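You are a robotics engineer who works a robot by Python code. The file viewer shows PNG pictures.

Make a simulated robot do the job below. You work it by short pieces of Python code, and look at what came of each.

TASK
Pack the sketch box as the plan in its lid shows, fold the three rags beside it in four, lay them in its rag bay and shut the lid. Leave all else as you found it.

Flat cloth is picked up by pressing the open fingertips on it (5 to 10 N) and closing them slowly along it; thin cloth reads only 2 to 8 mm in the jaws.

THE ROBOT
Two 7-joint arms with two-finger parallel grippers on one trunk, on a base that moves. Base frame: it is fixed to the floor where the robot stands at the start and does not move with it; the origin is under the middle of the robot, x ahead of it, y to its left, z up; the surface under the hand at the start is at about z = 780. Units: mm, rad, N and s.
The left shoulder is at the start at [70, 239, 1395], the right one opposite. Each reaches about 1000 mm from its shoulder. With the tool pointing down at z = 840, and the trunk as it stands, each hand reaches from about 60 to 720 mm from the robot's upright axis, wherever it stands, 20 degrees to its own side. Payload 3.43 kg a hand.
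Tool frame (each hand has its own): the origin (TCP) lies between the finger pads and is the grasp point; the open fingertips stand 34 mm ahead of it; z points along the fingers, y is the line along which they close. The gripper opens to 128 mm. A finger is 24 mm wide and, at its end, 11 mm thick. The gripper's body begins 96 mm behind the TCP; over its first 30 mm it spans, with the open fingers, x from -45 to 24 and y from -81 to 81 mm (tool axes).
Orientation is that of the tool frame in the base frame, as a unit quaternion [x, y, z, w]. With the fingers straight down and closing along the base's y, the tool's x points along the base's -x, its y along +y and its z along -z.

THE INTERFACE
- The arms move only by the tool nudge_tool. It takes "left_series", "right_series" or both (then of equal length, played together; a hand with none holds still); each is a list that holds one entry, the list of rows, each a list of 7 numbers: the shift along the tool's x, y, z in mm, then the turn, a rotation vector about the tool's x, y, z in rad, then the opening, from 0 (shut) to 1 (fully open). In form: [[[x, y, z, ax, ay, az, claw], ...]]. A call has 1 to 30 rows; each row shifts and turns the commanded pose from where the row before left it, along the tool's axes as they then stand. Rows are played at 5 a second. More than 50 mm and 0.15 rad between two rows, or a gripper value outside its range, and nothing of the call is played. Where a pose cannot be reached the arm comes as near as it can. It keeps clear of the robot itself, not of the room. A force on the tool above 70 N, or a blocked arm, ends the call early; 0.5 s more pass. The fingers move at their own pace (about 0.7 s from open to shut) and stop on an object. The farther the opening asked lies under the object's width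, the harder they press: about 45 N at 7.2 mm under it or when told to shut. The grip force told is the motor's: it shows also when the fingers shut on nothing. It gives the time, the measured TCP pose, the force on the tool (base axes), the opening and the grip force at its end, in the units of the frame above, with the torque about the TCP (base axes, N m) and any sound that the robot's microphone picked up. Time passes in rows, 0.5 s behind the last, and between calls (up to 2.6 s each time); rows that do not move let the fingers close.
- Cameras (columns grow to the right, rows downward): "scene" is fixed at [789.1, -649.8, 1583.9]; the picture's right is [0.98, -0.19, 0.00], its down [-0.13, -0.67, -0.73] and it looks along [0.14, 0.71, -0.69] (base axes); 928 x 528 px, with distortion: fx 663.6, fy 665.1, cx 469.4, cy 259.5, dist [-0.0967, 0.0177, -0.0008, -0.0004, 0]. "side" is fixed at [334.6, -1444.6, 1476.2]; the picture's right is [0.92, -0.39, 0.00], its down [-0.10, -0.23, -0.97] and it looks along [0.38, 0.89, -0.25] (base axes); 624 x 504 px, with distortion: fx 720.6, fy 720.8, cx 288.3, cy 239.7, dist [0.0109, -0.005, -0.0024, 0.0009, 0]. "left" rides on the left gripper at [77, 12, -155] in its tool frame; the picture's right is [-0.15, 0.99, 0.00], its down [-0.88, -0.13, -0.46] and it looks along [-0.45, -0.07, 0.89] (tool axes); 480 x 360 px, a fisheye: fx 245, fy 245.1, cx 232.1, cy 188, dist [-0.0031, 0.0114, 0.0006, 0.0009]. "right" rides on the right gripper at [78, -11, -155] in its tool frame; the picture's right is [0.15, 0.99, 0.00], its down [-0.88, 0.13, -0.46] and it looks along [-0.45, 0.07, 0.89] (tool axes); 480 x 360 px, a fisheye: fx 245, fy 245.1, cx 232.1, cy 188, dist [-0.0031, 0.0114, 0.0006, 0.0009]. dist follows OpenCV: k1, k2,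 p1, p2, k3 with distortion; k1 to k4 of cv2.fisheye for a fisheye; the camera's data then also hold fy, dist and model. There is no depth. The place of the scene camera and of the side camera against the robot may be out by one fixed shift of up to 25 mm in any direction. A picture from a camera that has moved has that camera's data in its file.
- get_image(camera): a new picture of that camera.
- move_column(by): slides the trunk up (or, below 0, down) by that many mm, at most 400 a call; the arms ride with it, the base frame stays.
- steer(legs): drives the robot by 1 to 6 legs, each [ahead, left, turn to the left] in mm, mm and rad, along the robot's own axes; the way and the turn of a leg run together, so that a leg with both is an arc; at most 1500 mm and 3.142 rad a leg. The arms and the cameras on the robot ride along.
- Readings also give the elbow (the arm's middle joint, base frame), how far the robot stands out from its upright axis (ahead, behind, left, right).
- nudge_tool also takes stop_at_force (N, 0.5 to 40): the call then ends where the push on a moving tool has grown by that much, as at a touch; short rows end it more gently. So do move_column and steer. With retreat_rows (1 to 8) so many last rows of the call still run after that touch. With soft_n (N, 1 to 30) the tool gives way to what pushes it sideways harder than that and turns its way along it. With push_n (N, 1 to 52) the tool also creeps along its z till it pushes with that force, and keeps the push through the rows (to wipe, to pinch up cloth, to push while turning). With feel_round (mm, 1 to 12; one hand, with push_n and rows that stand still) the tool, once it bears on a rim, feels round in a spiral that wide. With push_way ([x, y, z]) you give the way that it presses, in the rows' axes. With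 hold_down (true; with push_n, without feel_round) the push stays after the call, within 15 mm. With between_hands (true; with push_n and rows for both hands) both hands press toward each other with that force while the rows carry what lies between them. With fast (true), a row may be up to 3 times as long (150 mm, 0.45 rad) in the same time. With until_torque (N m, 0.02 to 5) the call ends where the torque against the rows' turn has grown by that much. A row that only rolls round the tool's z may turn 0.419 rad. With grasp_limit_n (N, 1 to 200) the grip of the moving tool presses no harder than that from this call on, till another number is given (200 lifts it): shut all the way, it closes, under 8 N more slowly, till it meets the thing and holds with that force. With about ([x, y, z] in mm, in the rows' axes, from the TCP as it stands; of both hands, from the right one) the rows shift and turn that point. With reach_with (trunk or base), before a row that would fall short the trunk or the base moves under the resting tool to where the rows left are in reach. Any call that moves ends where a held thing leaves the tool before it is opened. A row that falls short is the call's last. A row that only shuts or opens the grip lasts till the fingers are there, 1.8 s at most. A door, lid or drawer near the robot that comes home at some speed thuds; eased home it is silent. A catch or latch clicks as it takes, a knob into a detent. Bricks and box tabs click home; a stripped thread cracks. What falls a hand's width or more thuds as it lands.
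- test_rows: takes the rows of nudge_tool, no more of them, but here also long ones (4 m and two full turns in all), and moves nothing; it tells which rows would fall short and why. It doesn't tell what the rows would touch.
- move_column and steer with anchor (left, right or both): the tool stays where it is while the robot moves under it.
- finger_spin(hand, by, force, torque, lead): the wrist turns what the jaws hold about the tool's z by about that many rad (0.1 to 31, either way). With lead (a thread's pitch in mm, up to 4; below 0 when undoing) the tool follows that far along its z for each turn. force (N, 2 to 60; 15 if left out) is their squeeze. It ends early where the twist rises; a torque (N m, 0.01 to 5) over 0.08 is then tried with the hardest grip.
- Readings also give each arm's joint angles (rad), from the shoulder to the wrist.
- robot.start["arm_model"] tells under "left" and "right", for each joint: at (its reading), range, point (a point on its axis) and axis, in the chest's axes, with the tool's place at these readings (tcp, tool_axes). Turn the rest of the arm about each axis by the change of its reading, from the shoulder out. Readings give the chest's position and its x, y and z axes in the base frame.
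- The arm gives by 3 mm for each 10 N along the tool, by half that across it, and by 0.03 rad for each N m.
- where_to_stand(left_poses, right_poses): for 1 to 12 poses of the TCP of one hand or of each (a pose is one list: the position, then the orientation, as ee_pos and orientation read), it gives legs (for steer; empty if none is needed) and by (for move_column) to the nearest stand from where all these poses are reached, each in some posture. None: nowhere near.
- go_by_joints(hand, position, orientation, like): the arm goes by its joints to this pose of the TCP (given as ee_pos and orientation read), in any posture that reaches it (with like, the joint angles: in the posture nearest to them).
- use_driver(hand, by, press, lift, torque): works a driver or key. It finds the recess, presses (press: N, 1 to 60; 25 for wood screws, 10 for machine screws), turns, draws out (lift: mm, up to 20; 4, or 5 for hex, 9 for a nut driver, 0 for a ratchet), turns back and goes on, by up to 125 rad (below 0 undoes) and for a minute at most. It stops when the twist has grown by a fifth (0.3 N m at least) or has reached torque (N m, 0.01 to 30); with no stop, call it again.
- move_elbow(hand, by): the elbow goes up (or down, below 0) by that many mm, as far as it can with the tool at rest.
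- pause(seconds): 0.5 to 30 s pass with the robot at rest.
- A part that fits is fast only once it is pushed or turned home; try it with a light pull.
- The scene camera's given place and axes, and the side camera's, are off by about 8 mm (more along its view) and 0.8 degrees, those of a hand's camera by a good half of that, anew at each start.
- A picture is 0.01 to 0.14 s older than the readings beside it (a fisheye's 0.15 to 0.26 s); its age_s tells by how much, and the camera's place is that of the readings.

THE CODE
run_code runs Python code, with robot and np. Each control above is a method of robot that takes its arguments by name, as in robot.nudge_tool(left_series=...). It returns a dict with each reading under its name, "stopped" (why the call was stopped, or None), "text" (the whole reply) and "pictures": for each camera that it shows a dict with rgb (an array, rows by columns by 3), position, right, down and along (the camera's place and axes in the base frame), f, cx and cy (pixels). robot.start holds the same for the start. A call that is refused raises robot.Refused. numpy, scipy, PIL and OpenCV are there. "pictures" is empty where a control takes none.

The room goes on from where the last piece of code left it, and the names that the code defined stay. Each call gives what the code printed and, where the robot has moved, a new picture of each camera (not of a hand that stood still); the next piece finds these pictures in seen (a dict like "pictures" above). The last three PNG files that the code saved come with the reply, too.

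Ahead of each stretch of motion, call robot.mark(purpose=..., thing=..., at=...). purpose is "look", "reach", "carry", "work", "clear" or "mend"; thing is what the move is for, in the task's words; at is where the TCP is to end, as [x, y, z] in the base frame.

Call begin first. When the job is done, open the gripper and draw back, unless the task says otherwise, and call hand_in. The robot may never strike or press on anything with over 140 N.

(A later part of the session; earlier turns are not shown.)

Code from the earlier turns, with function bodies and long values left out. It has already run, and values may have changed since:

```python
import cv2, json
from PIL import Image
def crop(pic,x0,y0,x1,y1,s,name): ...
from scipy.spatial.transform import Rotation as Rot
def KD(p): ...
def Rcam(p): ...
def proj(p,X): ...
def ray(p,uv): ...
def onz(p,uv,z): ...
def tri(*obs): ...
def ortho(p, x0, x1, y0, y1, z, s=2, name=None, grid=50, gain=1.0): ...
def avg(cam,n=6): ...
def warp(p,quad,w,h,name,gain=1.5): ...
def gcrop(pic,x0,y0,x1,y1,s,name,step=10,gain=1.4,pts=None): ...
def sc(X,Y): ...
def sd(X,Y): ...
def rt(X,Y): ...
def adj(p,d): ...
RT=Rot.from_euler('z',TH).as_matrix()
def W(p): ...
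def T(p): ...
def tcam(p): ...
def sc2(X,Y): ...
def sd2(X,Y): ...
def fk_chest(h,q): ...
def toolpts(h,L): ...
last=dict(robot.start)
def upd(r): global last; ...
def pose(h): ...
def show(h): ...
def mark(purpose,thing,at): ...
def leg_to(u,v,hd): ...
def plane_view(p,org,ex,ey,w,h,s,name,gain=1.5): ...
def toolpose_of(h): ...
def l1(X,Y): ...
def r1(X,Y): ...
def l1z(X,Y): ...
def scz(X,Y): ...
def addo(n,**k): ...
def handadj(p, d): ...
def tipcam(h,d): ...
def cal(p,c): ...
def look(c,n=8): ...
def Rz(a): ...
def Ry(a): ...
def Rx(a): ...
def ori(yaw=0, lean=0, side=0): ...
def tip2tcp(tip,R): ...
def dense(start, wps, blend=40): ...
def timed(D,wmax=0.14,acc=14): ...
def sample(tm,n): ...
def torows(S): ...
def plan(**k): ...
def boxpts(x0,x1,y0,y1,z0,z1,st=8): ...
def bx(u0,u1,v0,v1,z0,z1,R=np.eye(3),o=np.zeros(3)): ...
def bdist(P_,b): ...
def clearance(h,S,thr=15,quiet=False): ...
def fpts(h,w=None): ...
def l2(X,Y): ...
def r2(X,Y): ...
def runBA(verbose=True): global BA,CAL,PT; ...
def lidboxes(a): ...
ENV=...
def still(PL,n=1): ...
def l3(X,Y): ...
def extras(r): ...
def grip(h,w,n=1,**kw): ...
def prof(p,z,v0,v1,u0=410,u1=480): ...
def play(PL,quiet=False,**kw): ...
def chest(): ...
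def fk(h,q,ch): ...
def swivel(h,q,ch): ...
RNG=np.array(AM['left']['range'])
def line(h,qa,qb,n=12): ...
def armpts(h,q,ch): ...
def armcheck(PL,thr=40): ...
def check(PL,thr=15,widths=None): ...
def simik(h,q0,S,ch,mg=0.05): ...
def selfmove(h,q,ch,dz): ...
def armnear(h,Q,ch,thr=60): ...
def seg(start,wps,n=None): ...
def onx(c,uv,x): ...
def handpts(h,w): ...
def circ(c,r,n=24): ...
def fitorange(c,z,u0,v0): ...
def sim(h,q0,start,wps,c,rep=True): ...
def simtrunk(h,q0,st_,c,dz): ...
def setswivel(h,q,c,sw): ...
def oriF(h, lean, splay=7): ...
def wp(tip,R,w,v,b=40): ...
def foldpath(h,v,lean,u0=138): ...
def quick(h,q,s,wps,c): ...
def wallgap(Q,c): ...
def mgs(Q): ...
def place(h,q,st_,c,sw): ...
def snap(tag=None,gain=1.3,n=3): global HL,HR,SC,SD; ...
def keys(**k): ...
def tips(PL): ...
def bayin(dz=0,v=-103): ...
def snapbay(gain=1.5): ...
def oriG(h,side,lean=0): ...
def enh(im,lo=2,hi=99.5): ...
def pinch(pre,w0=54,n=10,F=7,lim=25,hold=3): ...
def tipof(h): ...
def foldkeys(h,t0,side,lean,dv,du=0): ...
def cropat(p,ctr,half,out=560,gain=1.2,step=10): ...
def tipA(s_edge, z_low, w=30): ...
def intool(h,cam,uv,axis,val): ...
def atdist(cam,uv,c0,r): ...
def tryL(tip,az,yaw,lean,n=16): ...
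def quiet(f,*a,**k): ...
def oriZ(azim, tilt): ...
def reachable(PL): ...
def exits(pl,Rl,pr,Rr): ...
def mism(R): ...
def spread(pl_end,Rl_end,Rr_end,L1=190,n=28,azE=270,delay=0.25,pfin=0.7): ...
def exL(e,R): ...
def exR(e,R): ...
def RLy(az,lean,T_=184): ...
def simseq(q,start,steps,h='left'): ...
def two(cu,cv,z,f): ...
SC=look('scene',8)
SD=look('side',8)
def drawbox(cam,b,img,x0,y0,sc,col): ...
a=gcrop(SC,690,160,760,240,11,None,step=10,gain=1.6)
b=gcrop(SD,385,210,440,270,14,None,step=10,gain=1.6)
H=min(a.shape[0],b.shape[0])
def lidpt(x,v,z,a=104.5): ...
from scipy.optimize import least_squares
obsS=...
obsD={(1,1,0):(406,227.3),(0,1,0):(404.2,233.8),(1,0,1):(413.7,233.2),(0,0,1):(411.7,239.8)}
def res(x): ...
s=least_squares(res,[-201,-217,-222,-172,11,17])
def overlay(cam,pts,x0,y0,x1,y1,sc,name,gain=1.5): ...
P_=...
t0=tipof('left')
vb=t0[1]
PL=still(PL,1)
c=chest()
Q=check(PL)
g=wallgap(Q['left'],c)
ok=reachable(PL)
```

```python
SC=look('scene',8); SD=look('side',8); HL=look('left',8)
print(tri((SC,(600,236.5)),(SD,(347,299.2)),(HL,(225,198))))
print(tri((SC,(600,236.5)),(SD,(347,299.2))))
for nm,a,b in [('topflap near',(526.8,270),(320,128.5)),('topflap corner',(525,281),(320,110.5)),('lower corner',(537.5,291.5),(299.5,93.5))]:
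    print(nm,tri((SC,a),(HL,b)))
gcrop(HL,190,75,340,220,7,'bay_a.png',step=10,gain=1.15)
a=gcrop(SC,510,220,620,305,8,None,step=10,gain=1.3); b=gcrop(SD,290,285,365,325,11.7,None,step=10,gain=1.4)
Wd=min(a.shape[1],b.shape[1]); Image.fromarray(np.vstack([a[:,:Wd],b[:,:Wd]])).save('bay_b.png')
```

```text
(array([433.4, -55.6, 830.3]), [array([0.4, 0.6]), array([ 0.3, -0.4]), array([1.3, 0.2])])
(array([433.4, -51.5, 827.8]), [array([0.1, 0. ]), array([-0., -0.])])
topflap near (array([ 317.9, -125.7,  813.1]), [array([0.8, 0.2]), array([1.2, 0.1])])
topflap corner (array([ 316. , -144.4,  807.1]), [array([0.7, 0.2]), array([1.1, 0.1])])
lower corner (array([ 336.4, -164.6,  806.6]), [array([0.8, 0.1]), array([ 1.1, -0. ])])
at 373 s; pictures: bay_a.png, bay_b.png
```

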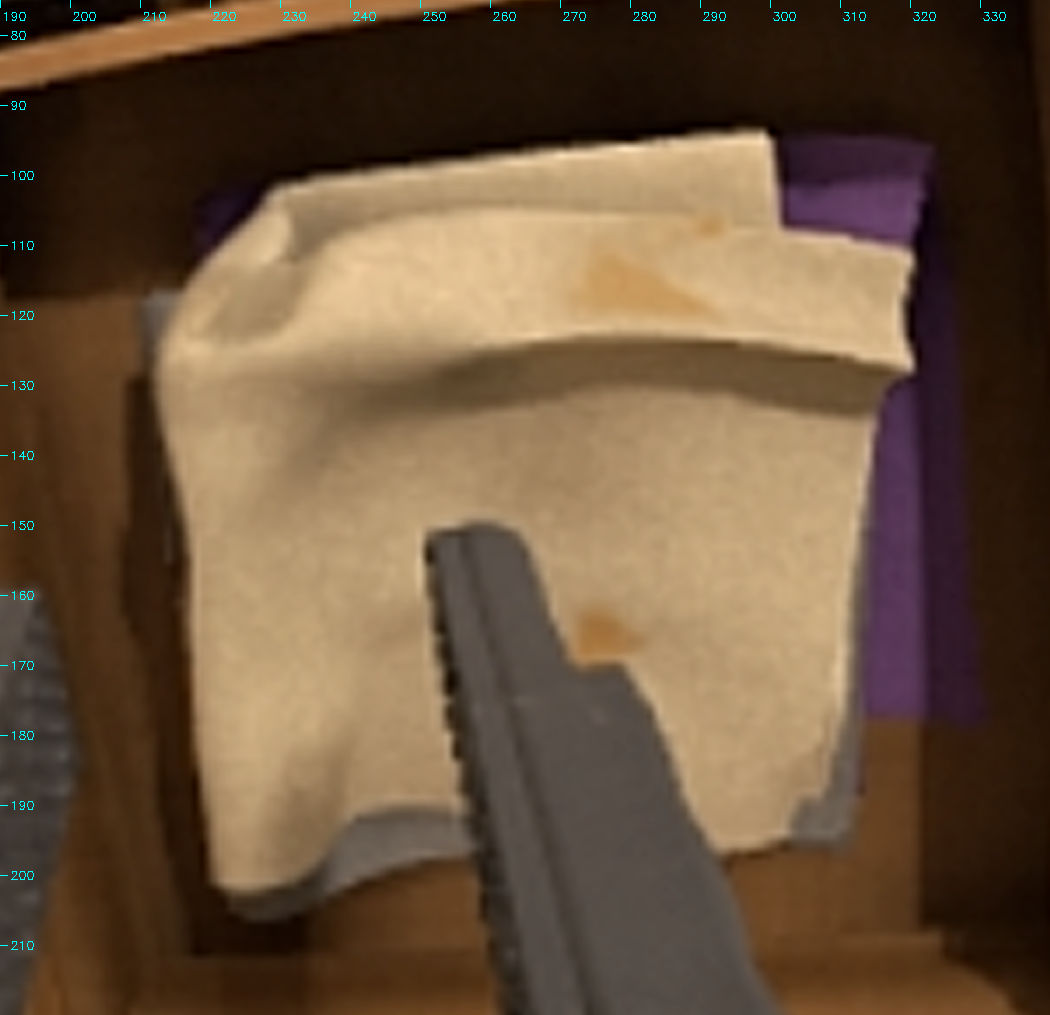

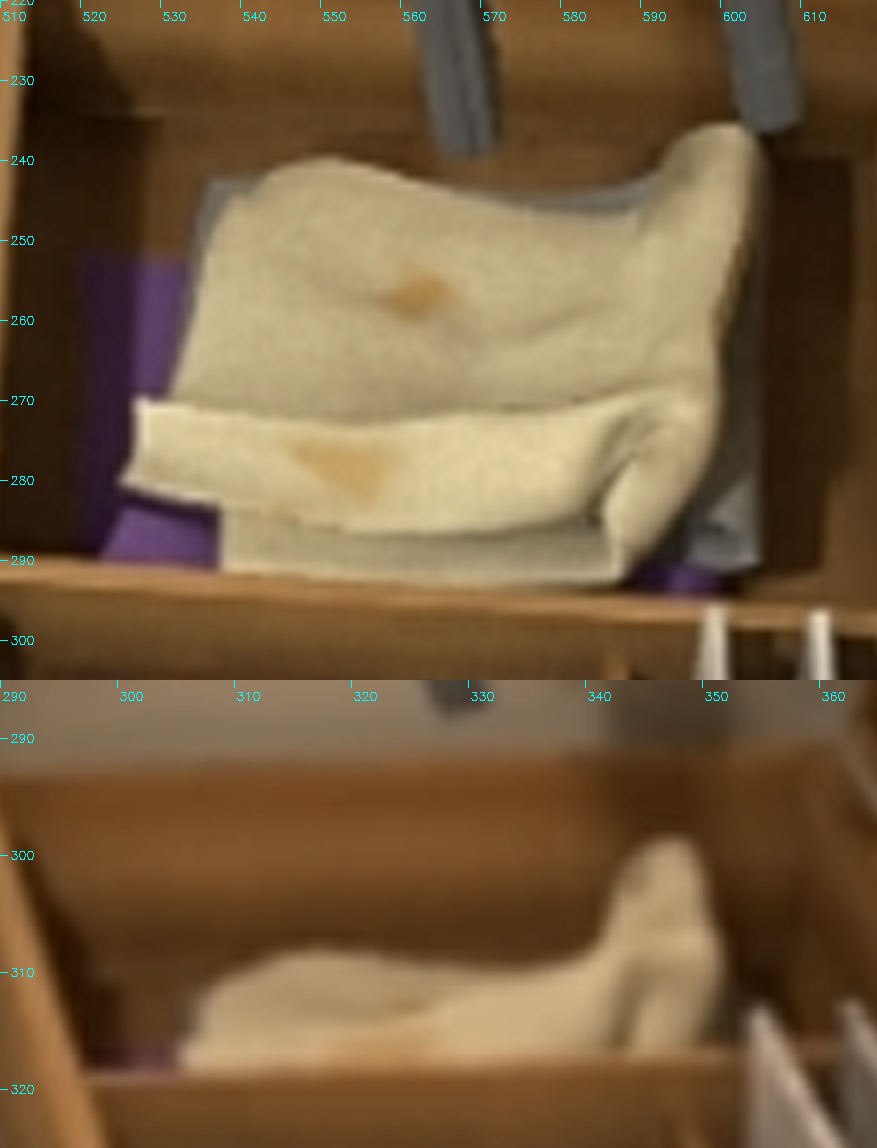

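```python
def lidboxes(a):
    R=Ry(a); o=np.array([483,0,835.5])
    return {'lidtop':bx(-201,-1,-394,-3,23,29,R,o),'lidF':bx(-201.3,-193,-394,-3,0,29,R,o),'lidB':bx(-9,-1,-394,-3,0,29,R,o),'lidR':bx(-201,-1,-394,-386,0,29,R,o),'lidL':bx(-201,-1,-11,-3,0,29,R,o),'tab':bx(-217,-201,-222,-171,11,17,R,o)}
ENV.update(lidboxes(104.5))
vt=-197; PX=-213.3; PIN=3.5
def lidpose(a,lean,v=None,w=0):
    R=ori(0,lean); P=lidpt(PX,vt if v is None else v,14,a); return (tip2tcp(P+PIN*R[:,2],R),R,w)
c=chest()
for L0 in (20,24,28):
    R=ori(0,L0); tipg=lidpose(104.5,L0)[0]+34*R[:,2]; th=tipg-np.array([14,0,-34])
    PL=keys(left=[(6,[420,-150,985],ori(62,20),56),(13,[475,-185,1066],ori(18,L0+3),70),(18,th,R,70)])
    Q=check(PL); print(L0,tipg.round(1),'gap',wallgap(Q['left'],c),'sw',swivel('left',Q['left'][-1],c))
    S=[PL['left'][-1]]+[lidpose(a,L0+(62-L0)*(104.5-a)/104.5) for a in np.linspace(104.5,0,22)]
    Q2=simik('left',Q['left'][-1],S,c)
    for i in (1,6,11,16,22): print('   ',i,Q2[i].round(2).tolist(),fk('left',Q2[i],c)[2][3].round(),wallgap(Q2[i:i+1],c),np.minimum(Q2[i]-RNG[:,0],RNG[:,1]-Q2[i]).min().round(2))
print(RNG)
```

```text
left max step 20.8 0.122
left 18 rows; near: {}
  left arm near {} limit margins [1.66, 0.51, 2.26, 0.92, 2.48, 0.21, 1.72] end q [0.9, 0.26, -0.3, 1.18, 0.38, -1.65, 0.17] elbow [ 124.5 -152.8 1212.7]
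  between arms (257, 0)
every row is in reach
20 [ 551.2 -197.  1035.2] gap 71 sw 23.181034957236154
    1 [0.91, 0.24, -0.31, 1.06, 0.37, -1.55, 0.14] [ 127. -161. 1213.] 113 0.46
    6 [0.59, 0.34, -0.25, 1.66, 0.35, -1.63, 0.27] [  31. -118. 1126.] 70 0.38
    11 [0.26, 0.4, -0.21, 2.0, 0.26, -1.47, 0.34] [ -88.  -94. 1071.] -8 0.52
    16 [-0.07, 0.39, -0.17, 2.07, 0.09, -1.07, 0.37] [-216.  -97. 1047.] -6 0.44
    22 [-0.27, 0.26, -0.12, 1.79, -0.14, -0.43, 0.41] [-299. -148. 1038.] 52 0.66
left max step 20.8 0.124
left 18 rows; near: {}
  left arm near {} limit margins [1.67, 0.51, 2.27, 0.88, 2.49, 0.24, 1.72] end q [0.85, 0.28, -0.3, 1.26, 0.37, -1.61, 0.18] elbow [ 111.5 -146.1 1197.3]
  between arms (257, 0)
every row is in reach
24 [ 551.4 -197.  1035.3] gap 71 sw 23.735890442255425
    1 [0.85, 0.26, -0.31, 1.15, 0.36, -1.51, 0.16] [ 113. -154. 1196.] 106 0.5
    6 [0.56, 0.35, -0.26, 1.69, 0.34, -1.57, 0.28] [  19. -114. 1119.] 59 0.43
    11 [0.24, 0.41, -0.21, 2.01, 0.25, -1.42, 0.35] [ -97.  -92. 1069.] -10 0.5
    16 [-0.08, 0.39, -0.18, 2.07, 0.08, -1.04, 0.38] [-221.  -96. 1047.] -7 0.44
    22 [-0.27, 0.26, -0.12, 1.79, -0.15, -0.43, 0.42] [-299. -147. 1038.] 50 0.67
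left max step 20.8 0.127
left 18 rows; near: {}
  left arm near {} limit margins [1.67, 0.51, 2.27, 0.84, 2.5, 0.25, 1.72] end q [0.81, 0.29, -0.3, 1.33, 0.36, -1.56, 0.2] elbow [  98.2 -139.9 1183.2]
  between arms (257, 0)
every row is in reach
28 [ 551.6 -197.  1035.4] gap 71 sw 24.332427634085892
    1 [0.8, 0.28, -0.31, 1.22, 0.35, -1.46, 0.18] [  99. -148. 1181.] 100 0.55
    6 [0.52, 0.36, -0.26, 1.73, 0.32, -1.52, 0.29] [   8. -110. 1113.] 46 0.49
    11 [0.22, 0.41, -0.21, 2.02, 0.23, -1.37, 0.36] [-105.  -90. 1067.] -13 0.5
    16 [-0.09, 0.4, -0.18, 2.07, 0.06, -1.01, 0.39] [-225.  -95. 1048.] -8 0.45
    22 [-0.27, 0.27, -0.13, 1.79, -0.16, -0.43, 0.43] [-299. -145. 1038.] 49 0.67
[[-1.2  3. ]
 [-0.4  2.6]
 [-2.6  2.6]
 [ 0.   2.5]
 [-2.9  2.9]
 [-2.   2. ]
 [-3.   3. ]]
at 373 s; pictures: scene, side
```

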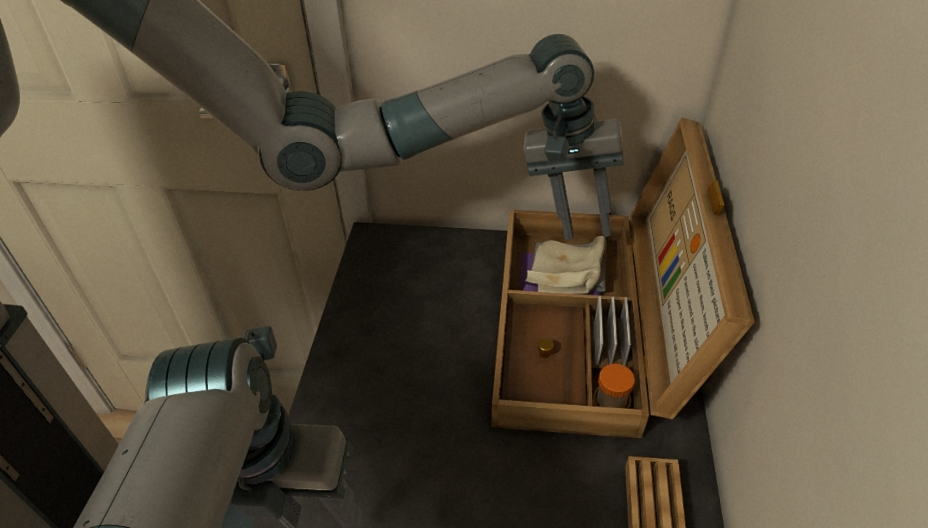

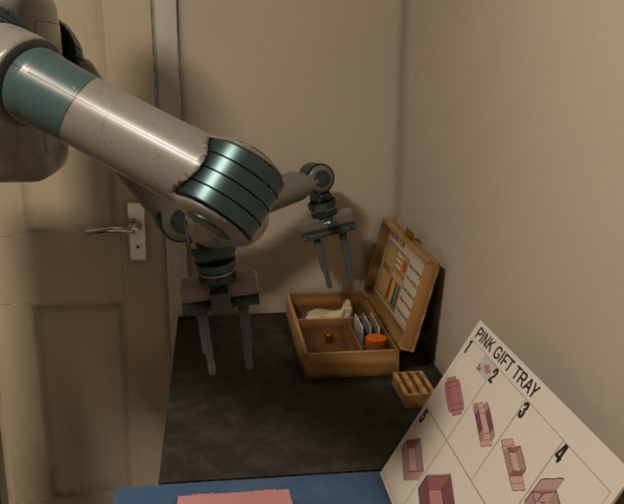

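```python
L0=20; L1=62
Rw=ori(0,22); tipw=np.array([488,-197,1075.])
PLw=keys(left=[(18,tipw,Rw,44)])
q0=np.array(last['left_joint angles']); qw0=simik('left',q0,PLw['left'],c)[-1]
for sw in (8,3,-2):
    qw=setswivel('left',qw0,c,sw)
    path=[q0+(qw-q0)*f for f in np.linspace(0,1,21)]
    S=[(fk('left',q,c)[0],fk('left',q,c)[1],44) for q in path]
    print('sw',sw,qw.round(2),'gap',wallgap(path,c)); clearance('left',S,45)
    S=seg((tip2tcp(tipw,Rw),Rw,44),[lidpose(104.5,L0)+(8,)]); n0=len(S)
    S+=[lidpose(a,L0+(L1-L0)*(104.5-a)/104.5) for a in np.linspace(104.5,0,22)]
    Q2=simik('left',qw,S,c)
    for i in (0,5,10,15,21): print('   ',i,Q2[n0+i].round(2).tolist(),fk('left',Q2[n0+i],c)[2][3].round(),wallgap(Q2[n0+i:n0+i+1],c),np.minimum(Q2[n0+i]-RNG[:,0],RNG[:,1]-Q2[n0+i]).min().round(2))
```

```text
left max step 17.4 0.129
sw 8 [ 0.8  0.1 -0.   1.5  0.2 -1.8  0. ] gap 71
left 20 rows; near: {('fing', 'lidF'): (42.1, 13.5)}
    0 [0.88, 0.13, -0.07, 1.06, 0.14, -1.58, -0.01] [ 128. -203. 1202.] 155 0.42
    5 [0.56, 0.16, -0.02, 1.66, 0.16, -1.69, 0.04] [  32. -189. 1105.] 117 0.32
    10 [0.24, 0.16, 0.02, 2.0, 0.15, -1.53, 0.05] [ -90. -186. 1043.] 83 0.48
    15 [-0.09, 0.14, 0.05, 2.07, 0.14, -1.11, 0.02] [-225. -194. 1021.] 91 0.44
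    21 [-0.27, 0.11, 0.04, 1.79, 0.15, -0.43, -0.03] [-304. -205. 1028.] 107 0.52
sw 3 [ 0.8  0.1  0.   1.5  0.1 -1.8 -0. ] gap 71
left 20 rows; near: {('fing', 'lidF'): (43.0, 14.0)}
    0 [0.88, 0.09, 0.01, 1.06, 0.07, -1.59, -0.05] [ 129. -217. 1201.] 157 0.42
    5 [0.56, 0.09, 0.05, 1.66, 0.09, -1.7, -0.04] [  34. -213. 1103.] 138 0.31
    10 [0.24, 0.09, 0.09, 2.0, 0.12, -1.54, -0.05] [ -87. -216. 1040.] 113 0.46
    15 [-0.08, 0.06, 0.12, 2.07, 0.15, -1.12, -0.09] [-222. -226. 1018.] 123 0.44
    21 [-0.27, 0.07, 0.09, 1.79, 0.24, -0.44, -0.17] [-304. -223. 1026.] 125 0.47
sw -2 [ 0.8  0.   0.1  1.5  0.  -1.8 -0.1] gap 71
left 20 rows; near: {('fing', 'lidF'): (43.4, 14.0)}
    0 [0.88, 0.05, 0.09, 1.06, -0.0, -1.59, -0.1] [ 130. -231. 1201.] 157 0.42
    5 [0.57, 0.03, 0.12, 1.66, 0.03, -1.7, -0.12] [  36. -236. 1103.] 157 0.31
    10 [0.25, 0.01, 0.15, 2.0, 0.08, -1.55, -0.14] [ -83. -245. 1040.] 142 0.41
    15 [-0.07, -0.02, 0.19, 2.07, 0.15, -1.14, -0.19] [-217. -257. 1017.] 148 0.38
    21 [-0.26, 0.02, 0.14, 1.79, 0.33, -0.46, -0.31] [-302. -243. 1025.] 138 0.42
at 373 s; pictures: none, as the robot has not moved
```

```python
qw=setswivel('left',qw0,c,3); pw=tip2tcp(tipw,Rw)
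mark('reach','lid',lidpose(104.5,L0)[0])
r=upd(robot.go_by_joints(hand='left',position=[float(x) for x in W(pw)],orientation=[float(x) for x in Rot.from_matrix(RT@Rw).as_quat()],like=[float(x) for x in qw]))
print(r['stopped']); show('left'); print(chest()[0])
snap()
P_=[lidpt(x,v,z) for x in(-201.4,-217.1) for v in(-222,-172) for z in(11,17)]+[lidpt(-201,v,z) for v in(-394,-3) for z in(0,29)]
overlay(HL,P_,0,0,480,360,3,'ov3.png',gain=1.3)
print(np.round(proj(HL,P_),1))
```

```text
None
left tcp [ 475.1 -197.5 1106.6] z [0.371, 0.001, -0.929] y [0.003, 1.0, 0.003] w 44.3 gf 0.0 F [ 1.6  0.1 -1.2] elbow [  92.3 -211.2 1155. ] q [0.74, 0.1, 0.02, 1.46, 0.09, -1.82, -0.04]
[-284.5 -495.1 1446. ]
[[210.4 176.8]
 [211.5 179.3]
 [254.3 170.7]
 [254.5 173.3]
 [211.1 189.1]
 [212.2 191.4]
 [256.1 183. ]
 [256.3 185.4]
 [ 82.2 192. ]
 [ 94.4 200.8]
 [389.7 148.9]
 [381.1 161.4]]
at 376 s; pictures: scene, left, side, d.png, s.png, ov3.png
```

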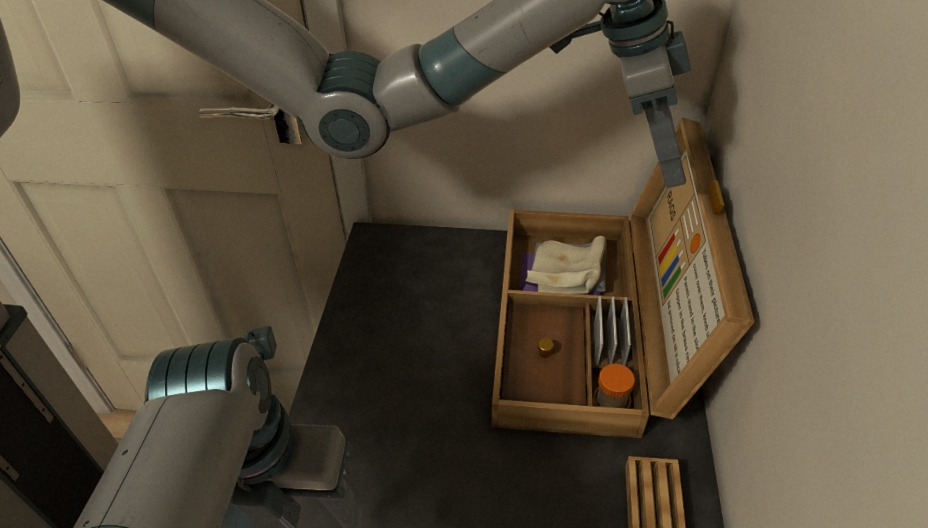

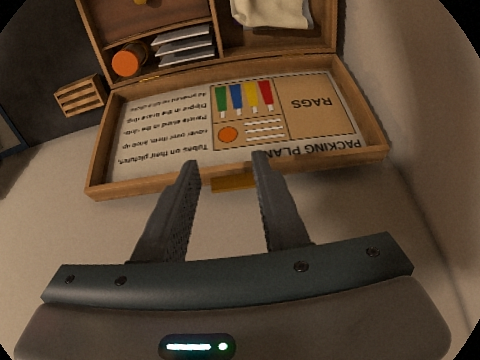

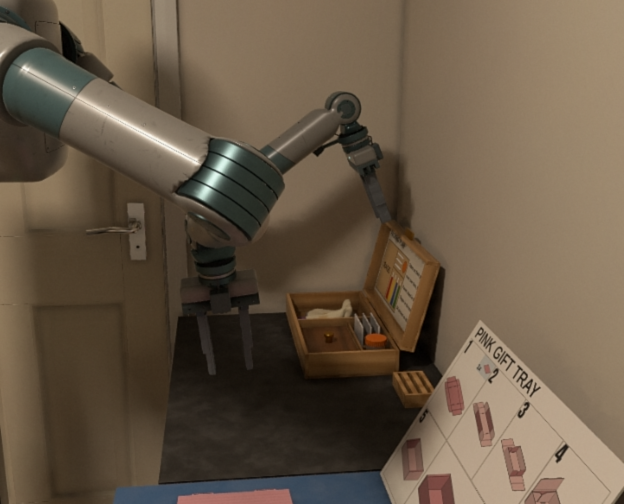

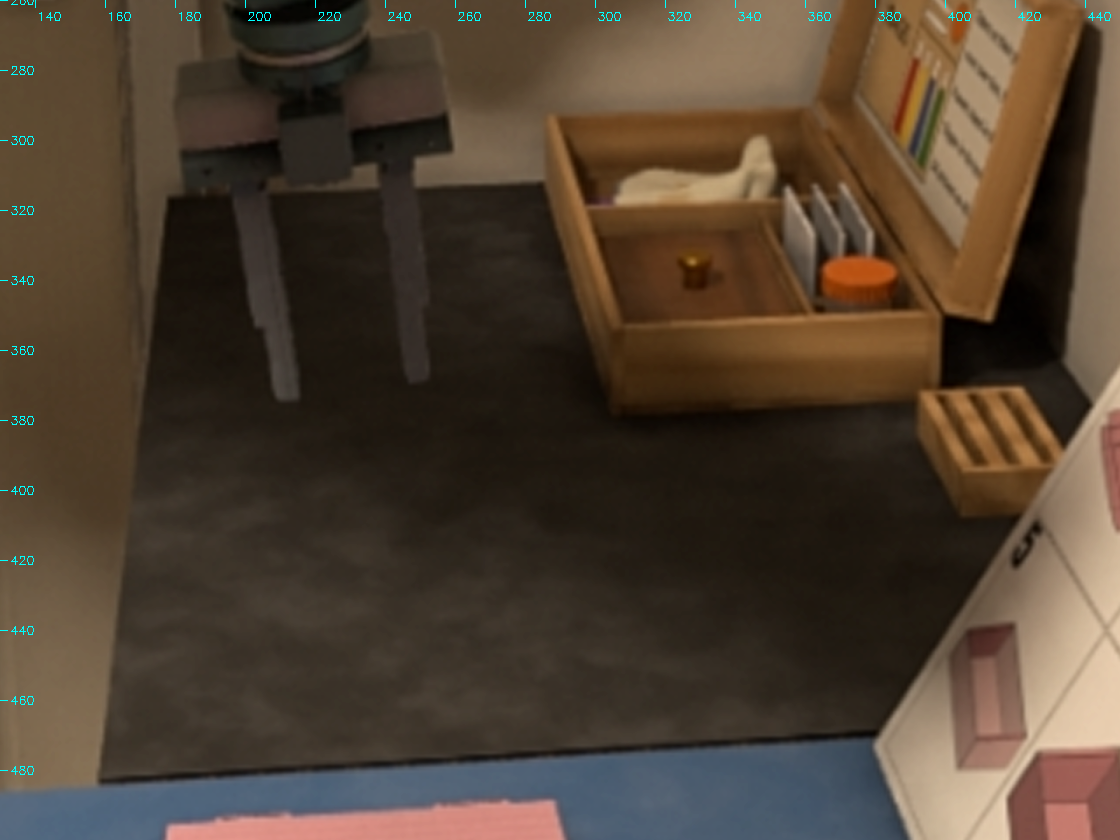

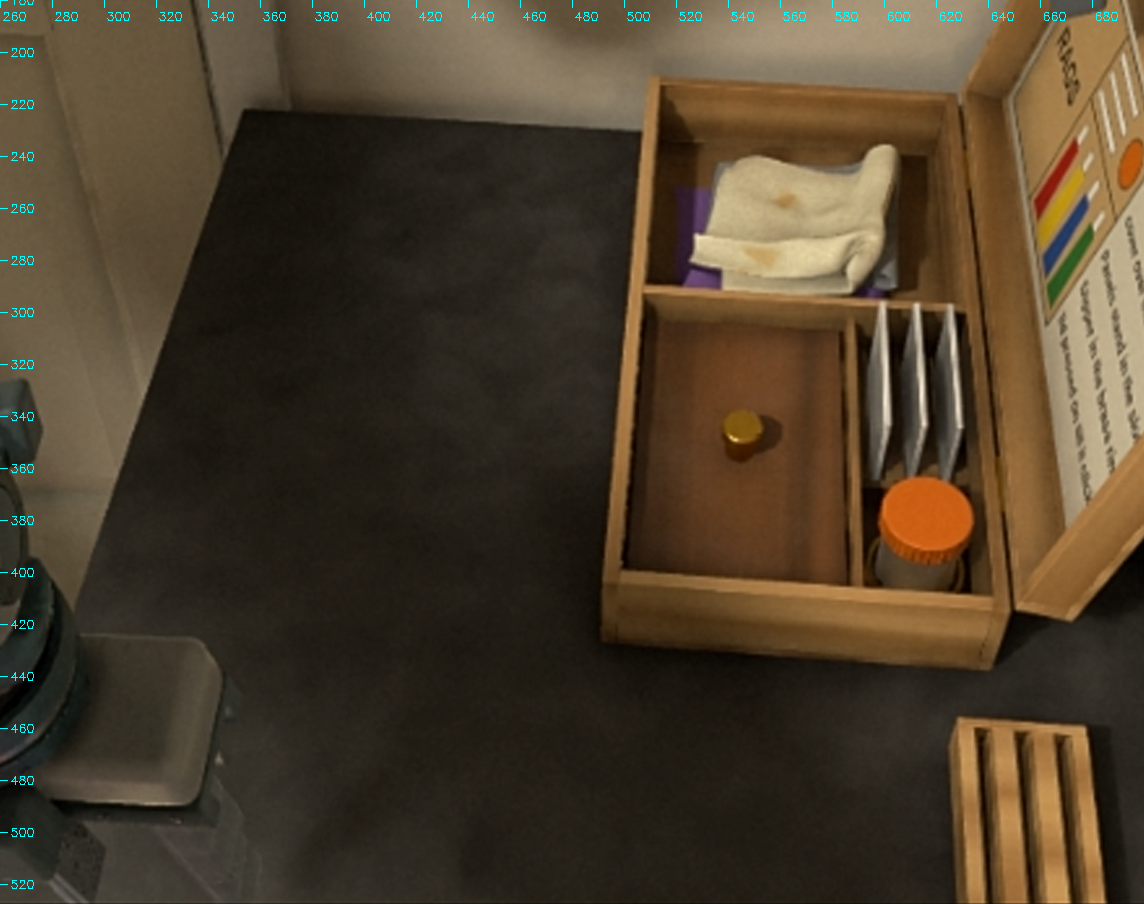

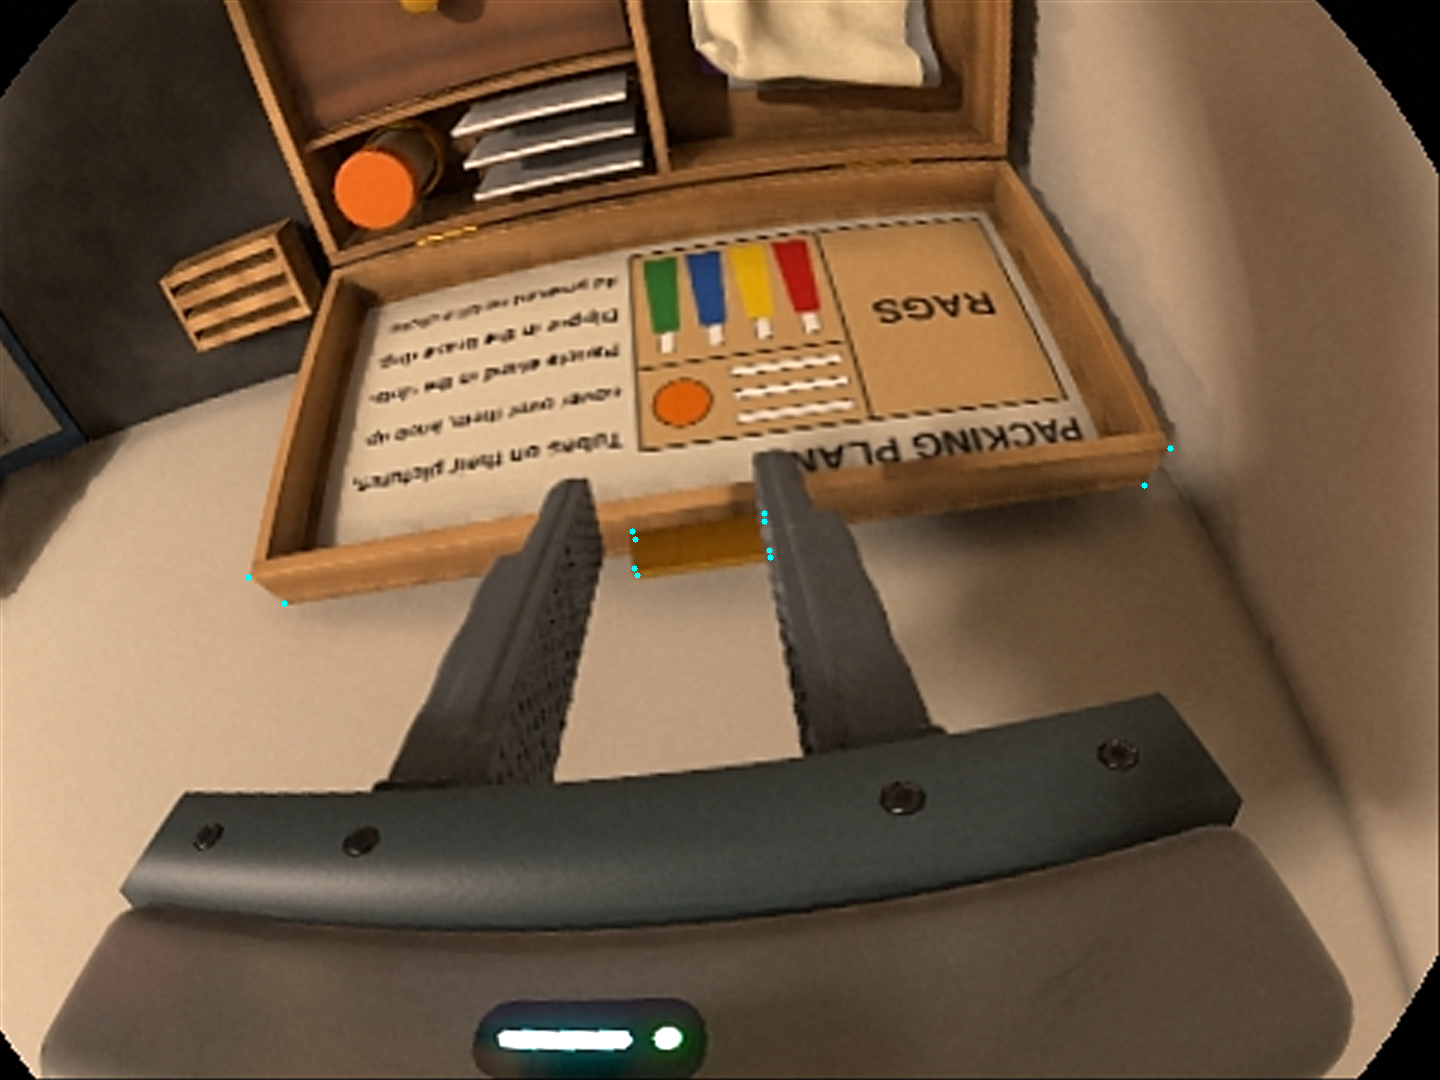

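```python
vt=-197.5
pg,Rg,_=lidpose(104.5,L0); tg=pg+34*Rg[:,2]
PL=keys(left=[(5,tg+np.array([-17,0,27]),ori(0,21),68),(10,tg,Rg,66)])
PL=still(PL,1)
c=chest(); Q=check(PL,thr=25); ok=reachable(PL)
if ok: r=play(PL)
SC=look('scene',6); SD=look('side',6); HL=look('left',6)
a=gcrop(HL,140,110,320,230,5,None,step=10,gain=1.4); b=gcrop(SD,375,195,445,265,8.6,None,step=10,gain=1.6); d=gcrop(SC,680,150,750,220,8.6,None,step=10,gain=1.6)
H=min(a.shape[0],b.shape[0],d.shape[0]); Image.fromarray(np.hstack([a[:H],b[:H],d[:H]])).save('tab2.png')
P_=[lidpt(x,v,z) for x in(-201.4,-217.1) for v in(-222.5,-172.5) for z in(11,17)]
overlay(HL,P_,140,110,320,230,6,'ov4.png',gain=1.4)
```

```text
left max step 13.0 0.005
left 11 rows; near: {('fing', 'tab'): (6.5, 10.0), ('fing', 'wallB'): (10.6, 11.0), ('fing', 'lidF'): (2.3, 10.0), ('fing', 'lidtop'): (11.7, 10.0)}
  left arm near {} limit margins [1.9, 0.49, 2.55, 1.03, 2.77, 0.19, 2.95] end q [0.88, 0.09, 0.0, 1.07, 0.08, -1.59, -0.05] elbow [ 128.1 -215.3 1199.1]
  between arms (246, 3)
every row is in reach
  err [ 0.6  0.3 -0.4] [-0.  -0.2  0.2] left tcp [ 540.2 -197.2 1066.8] z [0.344, 0.0, -0.939] y [-0.003, 1.0, -0.001] w 65.4 gf 0.1 F [ 0.6 -0.  -0.3] elbow [ 128.2 -215.8 1199. ] q [0.88, 0.09, 0.0, 1.07, 0.08, -1.59, -0.04]
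at 379 s; pictures: scene, left, side, ov4.png
```

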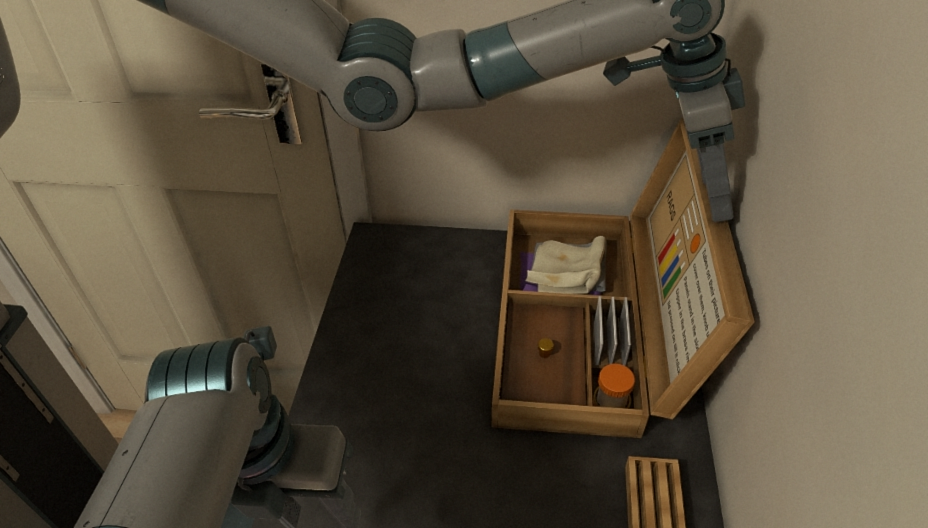

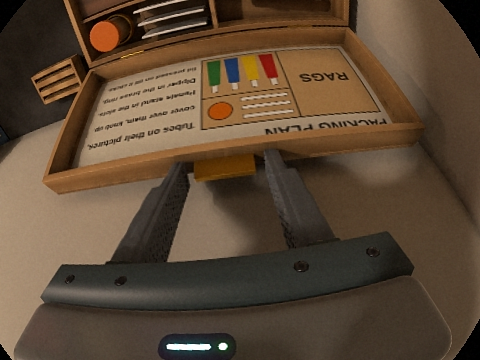

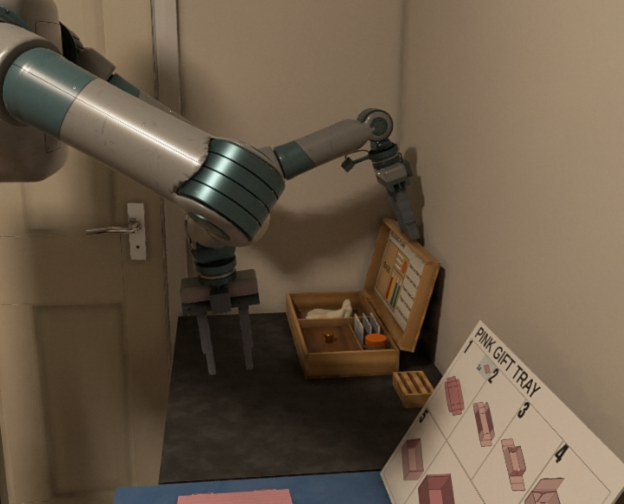

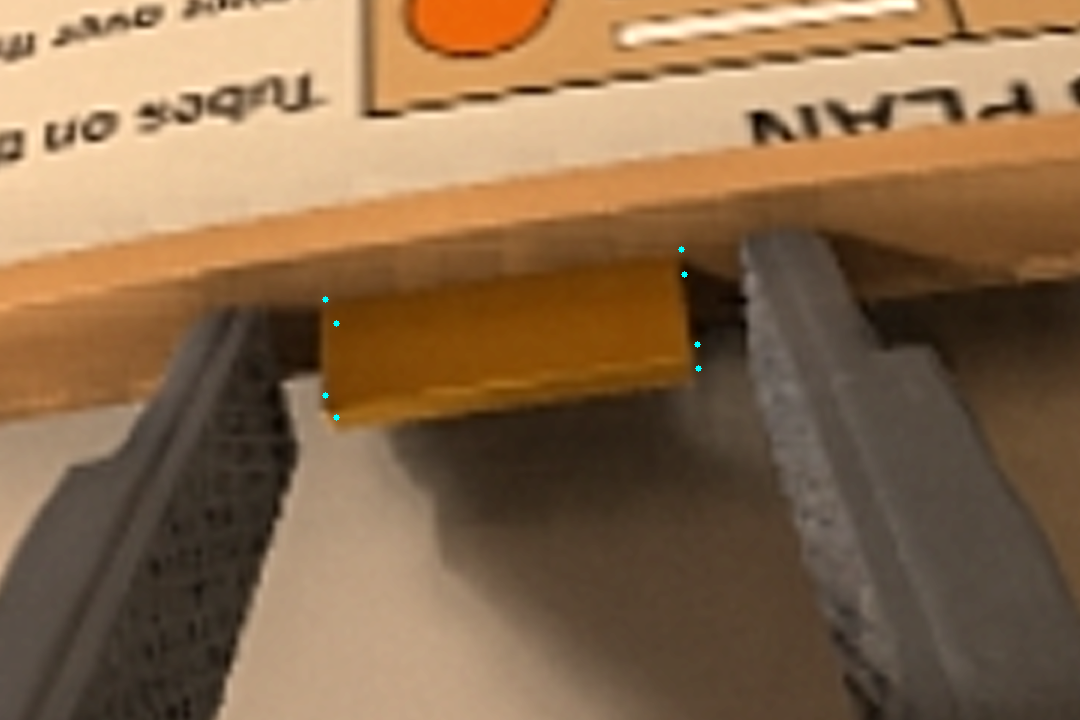

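```python
p_,R_=pose('left'); Pn=p_+(34-PIN)*R_[:,2]; HG=np.array([483,0,835.5])
def arcpose(a):
    f=(104.5-a)/104.5; R=Ry(-(L1-L0)*f)@R_; P=Ry(a-104.5)@(Pn-HG)+HG
    return (P-(34-PIN)*R[:,2],R,0)
A1=[104.5,103.7,101.5,98,93.5,88.5,83.5,78.5,73.5,68.5,64,60.5,58.5]
S1=[arcpose(a) for a in A1]
PL={'left':S1}; c=chest(); Q=armcheck(PL); print(wallgap(Q['left'],c),reachable(PL))
print(np.round(arcpose(0)[0]+34*arcpose(0)[1][:,2],1),np.round(Pn,1))
```

```text
  left arm near {} limit margins [1.44, 0.5, 2.49, 0.55, 2.74, 0.31, 2.96] end q [0.29, 0.1, 0.08, 1.97, 0.12, -1.58, -0.03] elbow [ -67.6 -210.8 1047.3]
  between arms (243, 5)
107 True
[ 272.9 -197.2  848.6] [ 550.7 -197.2 1038.2]
at 379 s; pictures: scene, side
```

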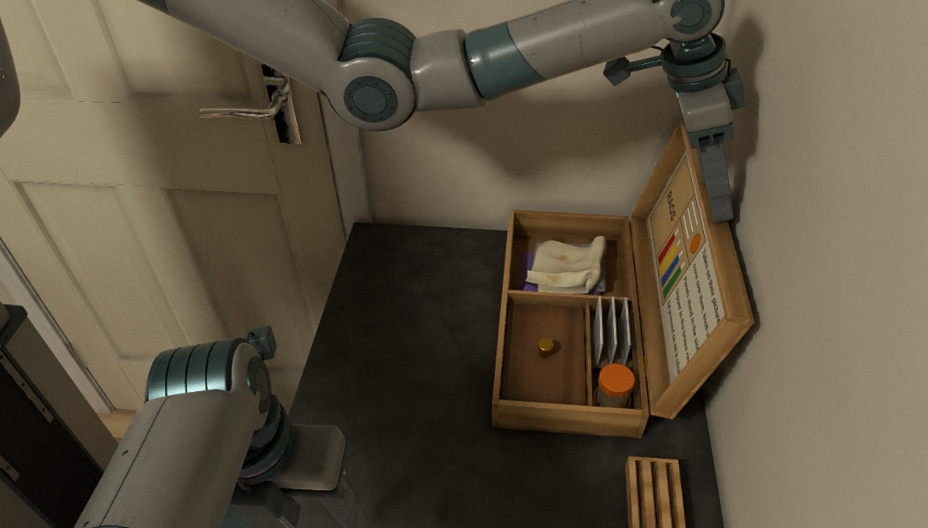

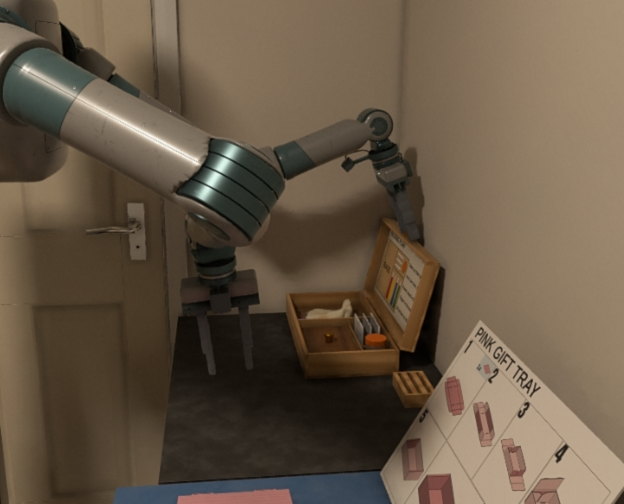

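```python
r=grip('left',0,1,grasp_limit_n=14)
w=last['left_opening'] if 'left_opening' in last else None
print([k for k in last if 'left' in k])
print(r['text'][:600])
```

```text
left tcp [ 540.5 -197.5 1066.8] z [0.342, 0.002, -0.94] y [-0.003, 1.0, 0.001] w 49.8 gf 14.1 F [ 1.6 -1.9  0.5] elbow [ 129.2 -215.6 1200. ] q [0.88, 0.09, 0.0, 1.06, 0.08, -1.59, -0.04]
['left_ee_pos', 'left_orientation', 'left_ft_force', 'left_moment', 'left_gripper_width', 'left_grip_force', 'left_joint angles', 'left_elbow', 'trunk travel left (down, up)', "left joints allow a turn about the tool's z of", 'left_mean force', 'the left forearm leant on something, up to 18 N', 'the left forearm leant on something, up to 22 N', 'left hand out of reach, approached as far as the arm can']
time_s: 380.2
left_ee_pos: [1207.6, -55.0, 1066.8]
left_orientation: [0.144, 0.974, -0.025, 0.172]
left_ft_force: [1.0, -2.3, 0.5]
left_mean force: [0.16, -0.85, -0.46]
left_moment: [0.16, -0.04, 0.1]
left_gripper_width: 49.8
left_grip_force: 14.1
left_joint angles: [0.88, 0.094, 0.002, 1.063, 0.08, -1.592, -0.044]
left_elbow: [809.0, 48.0, 1200.0]
right_ee_pos: [688.7, -321.3, 939.4]
right_orientation: [0.799, 0.597, 0.078, 0.009]
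right_ft_force: [-0.4, 0.3, -0.2]
right_mean force: [-0.24, 0.45, -0.07]
right_moment: [-0.07, -0.08, -0.03]
right_gripper_width: 53.6
right_grip_force: 0.0
right_j
at 380 s; pictures: scene, left, side
```

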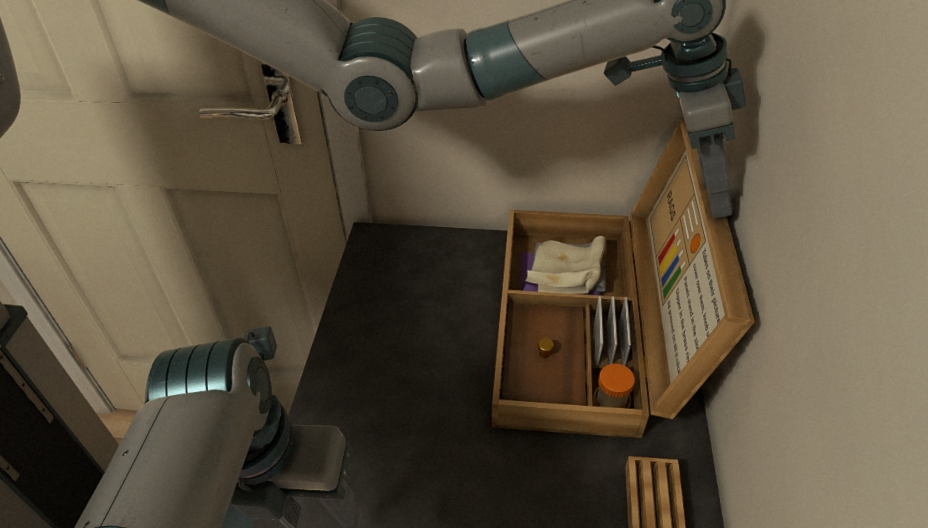

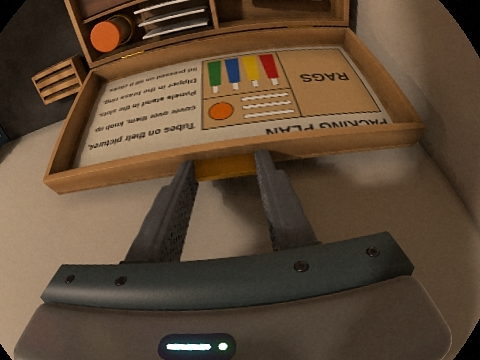

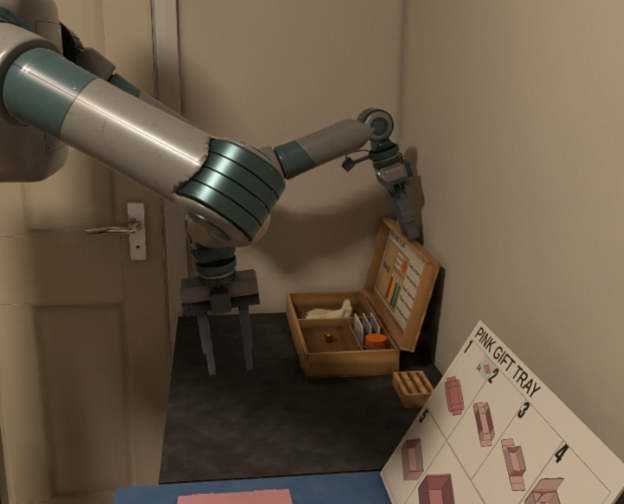

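```python
mark('work','lid',arcpose(0)[0])
PL=still({'left':S1},1)
r=play(PL)
SC=look('scene',4); SD=look('side',4); HL=look('left',4)
P_=[lidpt(x,v,z,58.5) for x in(-201.4,-217.1) for v in(-222.5,-172.5) for z in(11,17)]
overlay(HL,P_,140,110,320,230,6,'ov5.png',gain=1.4)
P_=[lidpt(x,v,z,58.5) for x in(-201,-1) for v in(-394,-3) for z in(0,29)]+[np.array([u,v,z]) for u in(282,482) for v in(-394,-3) for z in(780,835.5)]
overlay(SD,P_,255,185,450,390,5,'ov6.png')
```

```text
err [-0.6 -1.1  0.6] [-0.  -0.  -0.3] left tcp [ 364.6 -198.3 1049.4] z [0.624, -0.002, -0.781] y [0.002, 1.0, -0.002] w 49.8 gf 13.4 F [ 1.5 -2.9 -1.8] elbow [ -67.4 -208.7 1048. ] q [0.29, 0.1, 0.07, 1.96, 0.12, -1.58, -0.02]
at 383 s; pictures: scene, left, side, ov5.png, ov6.png
```

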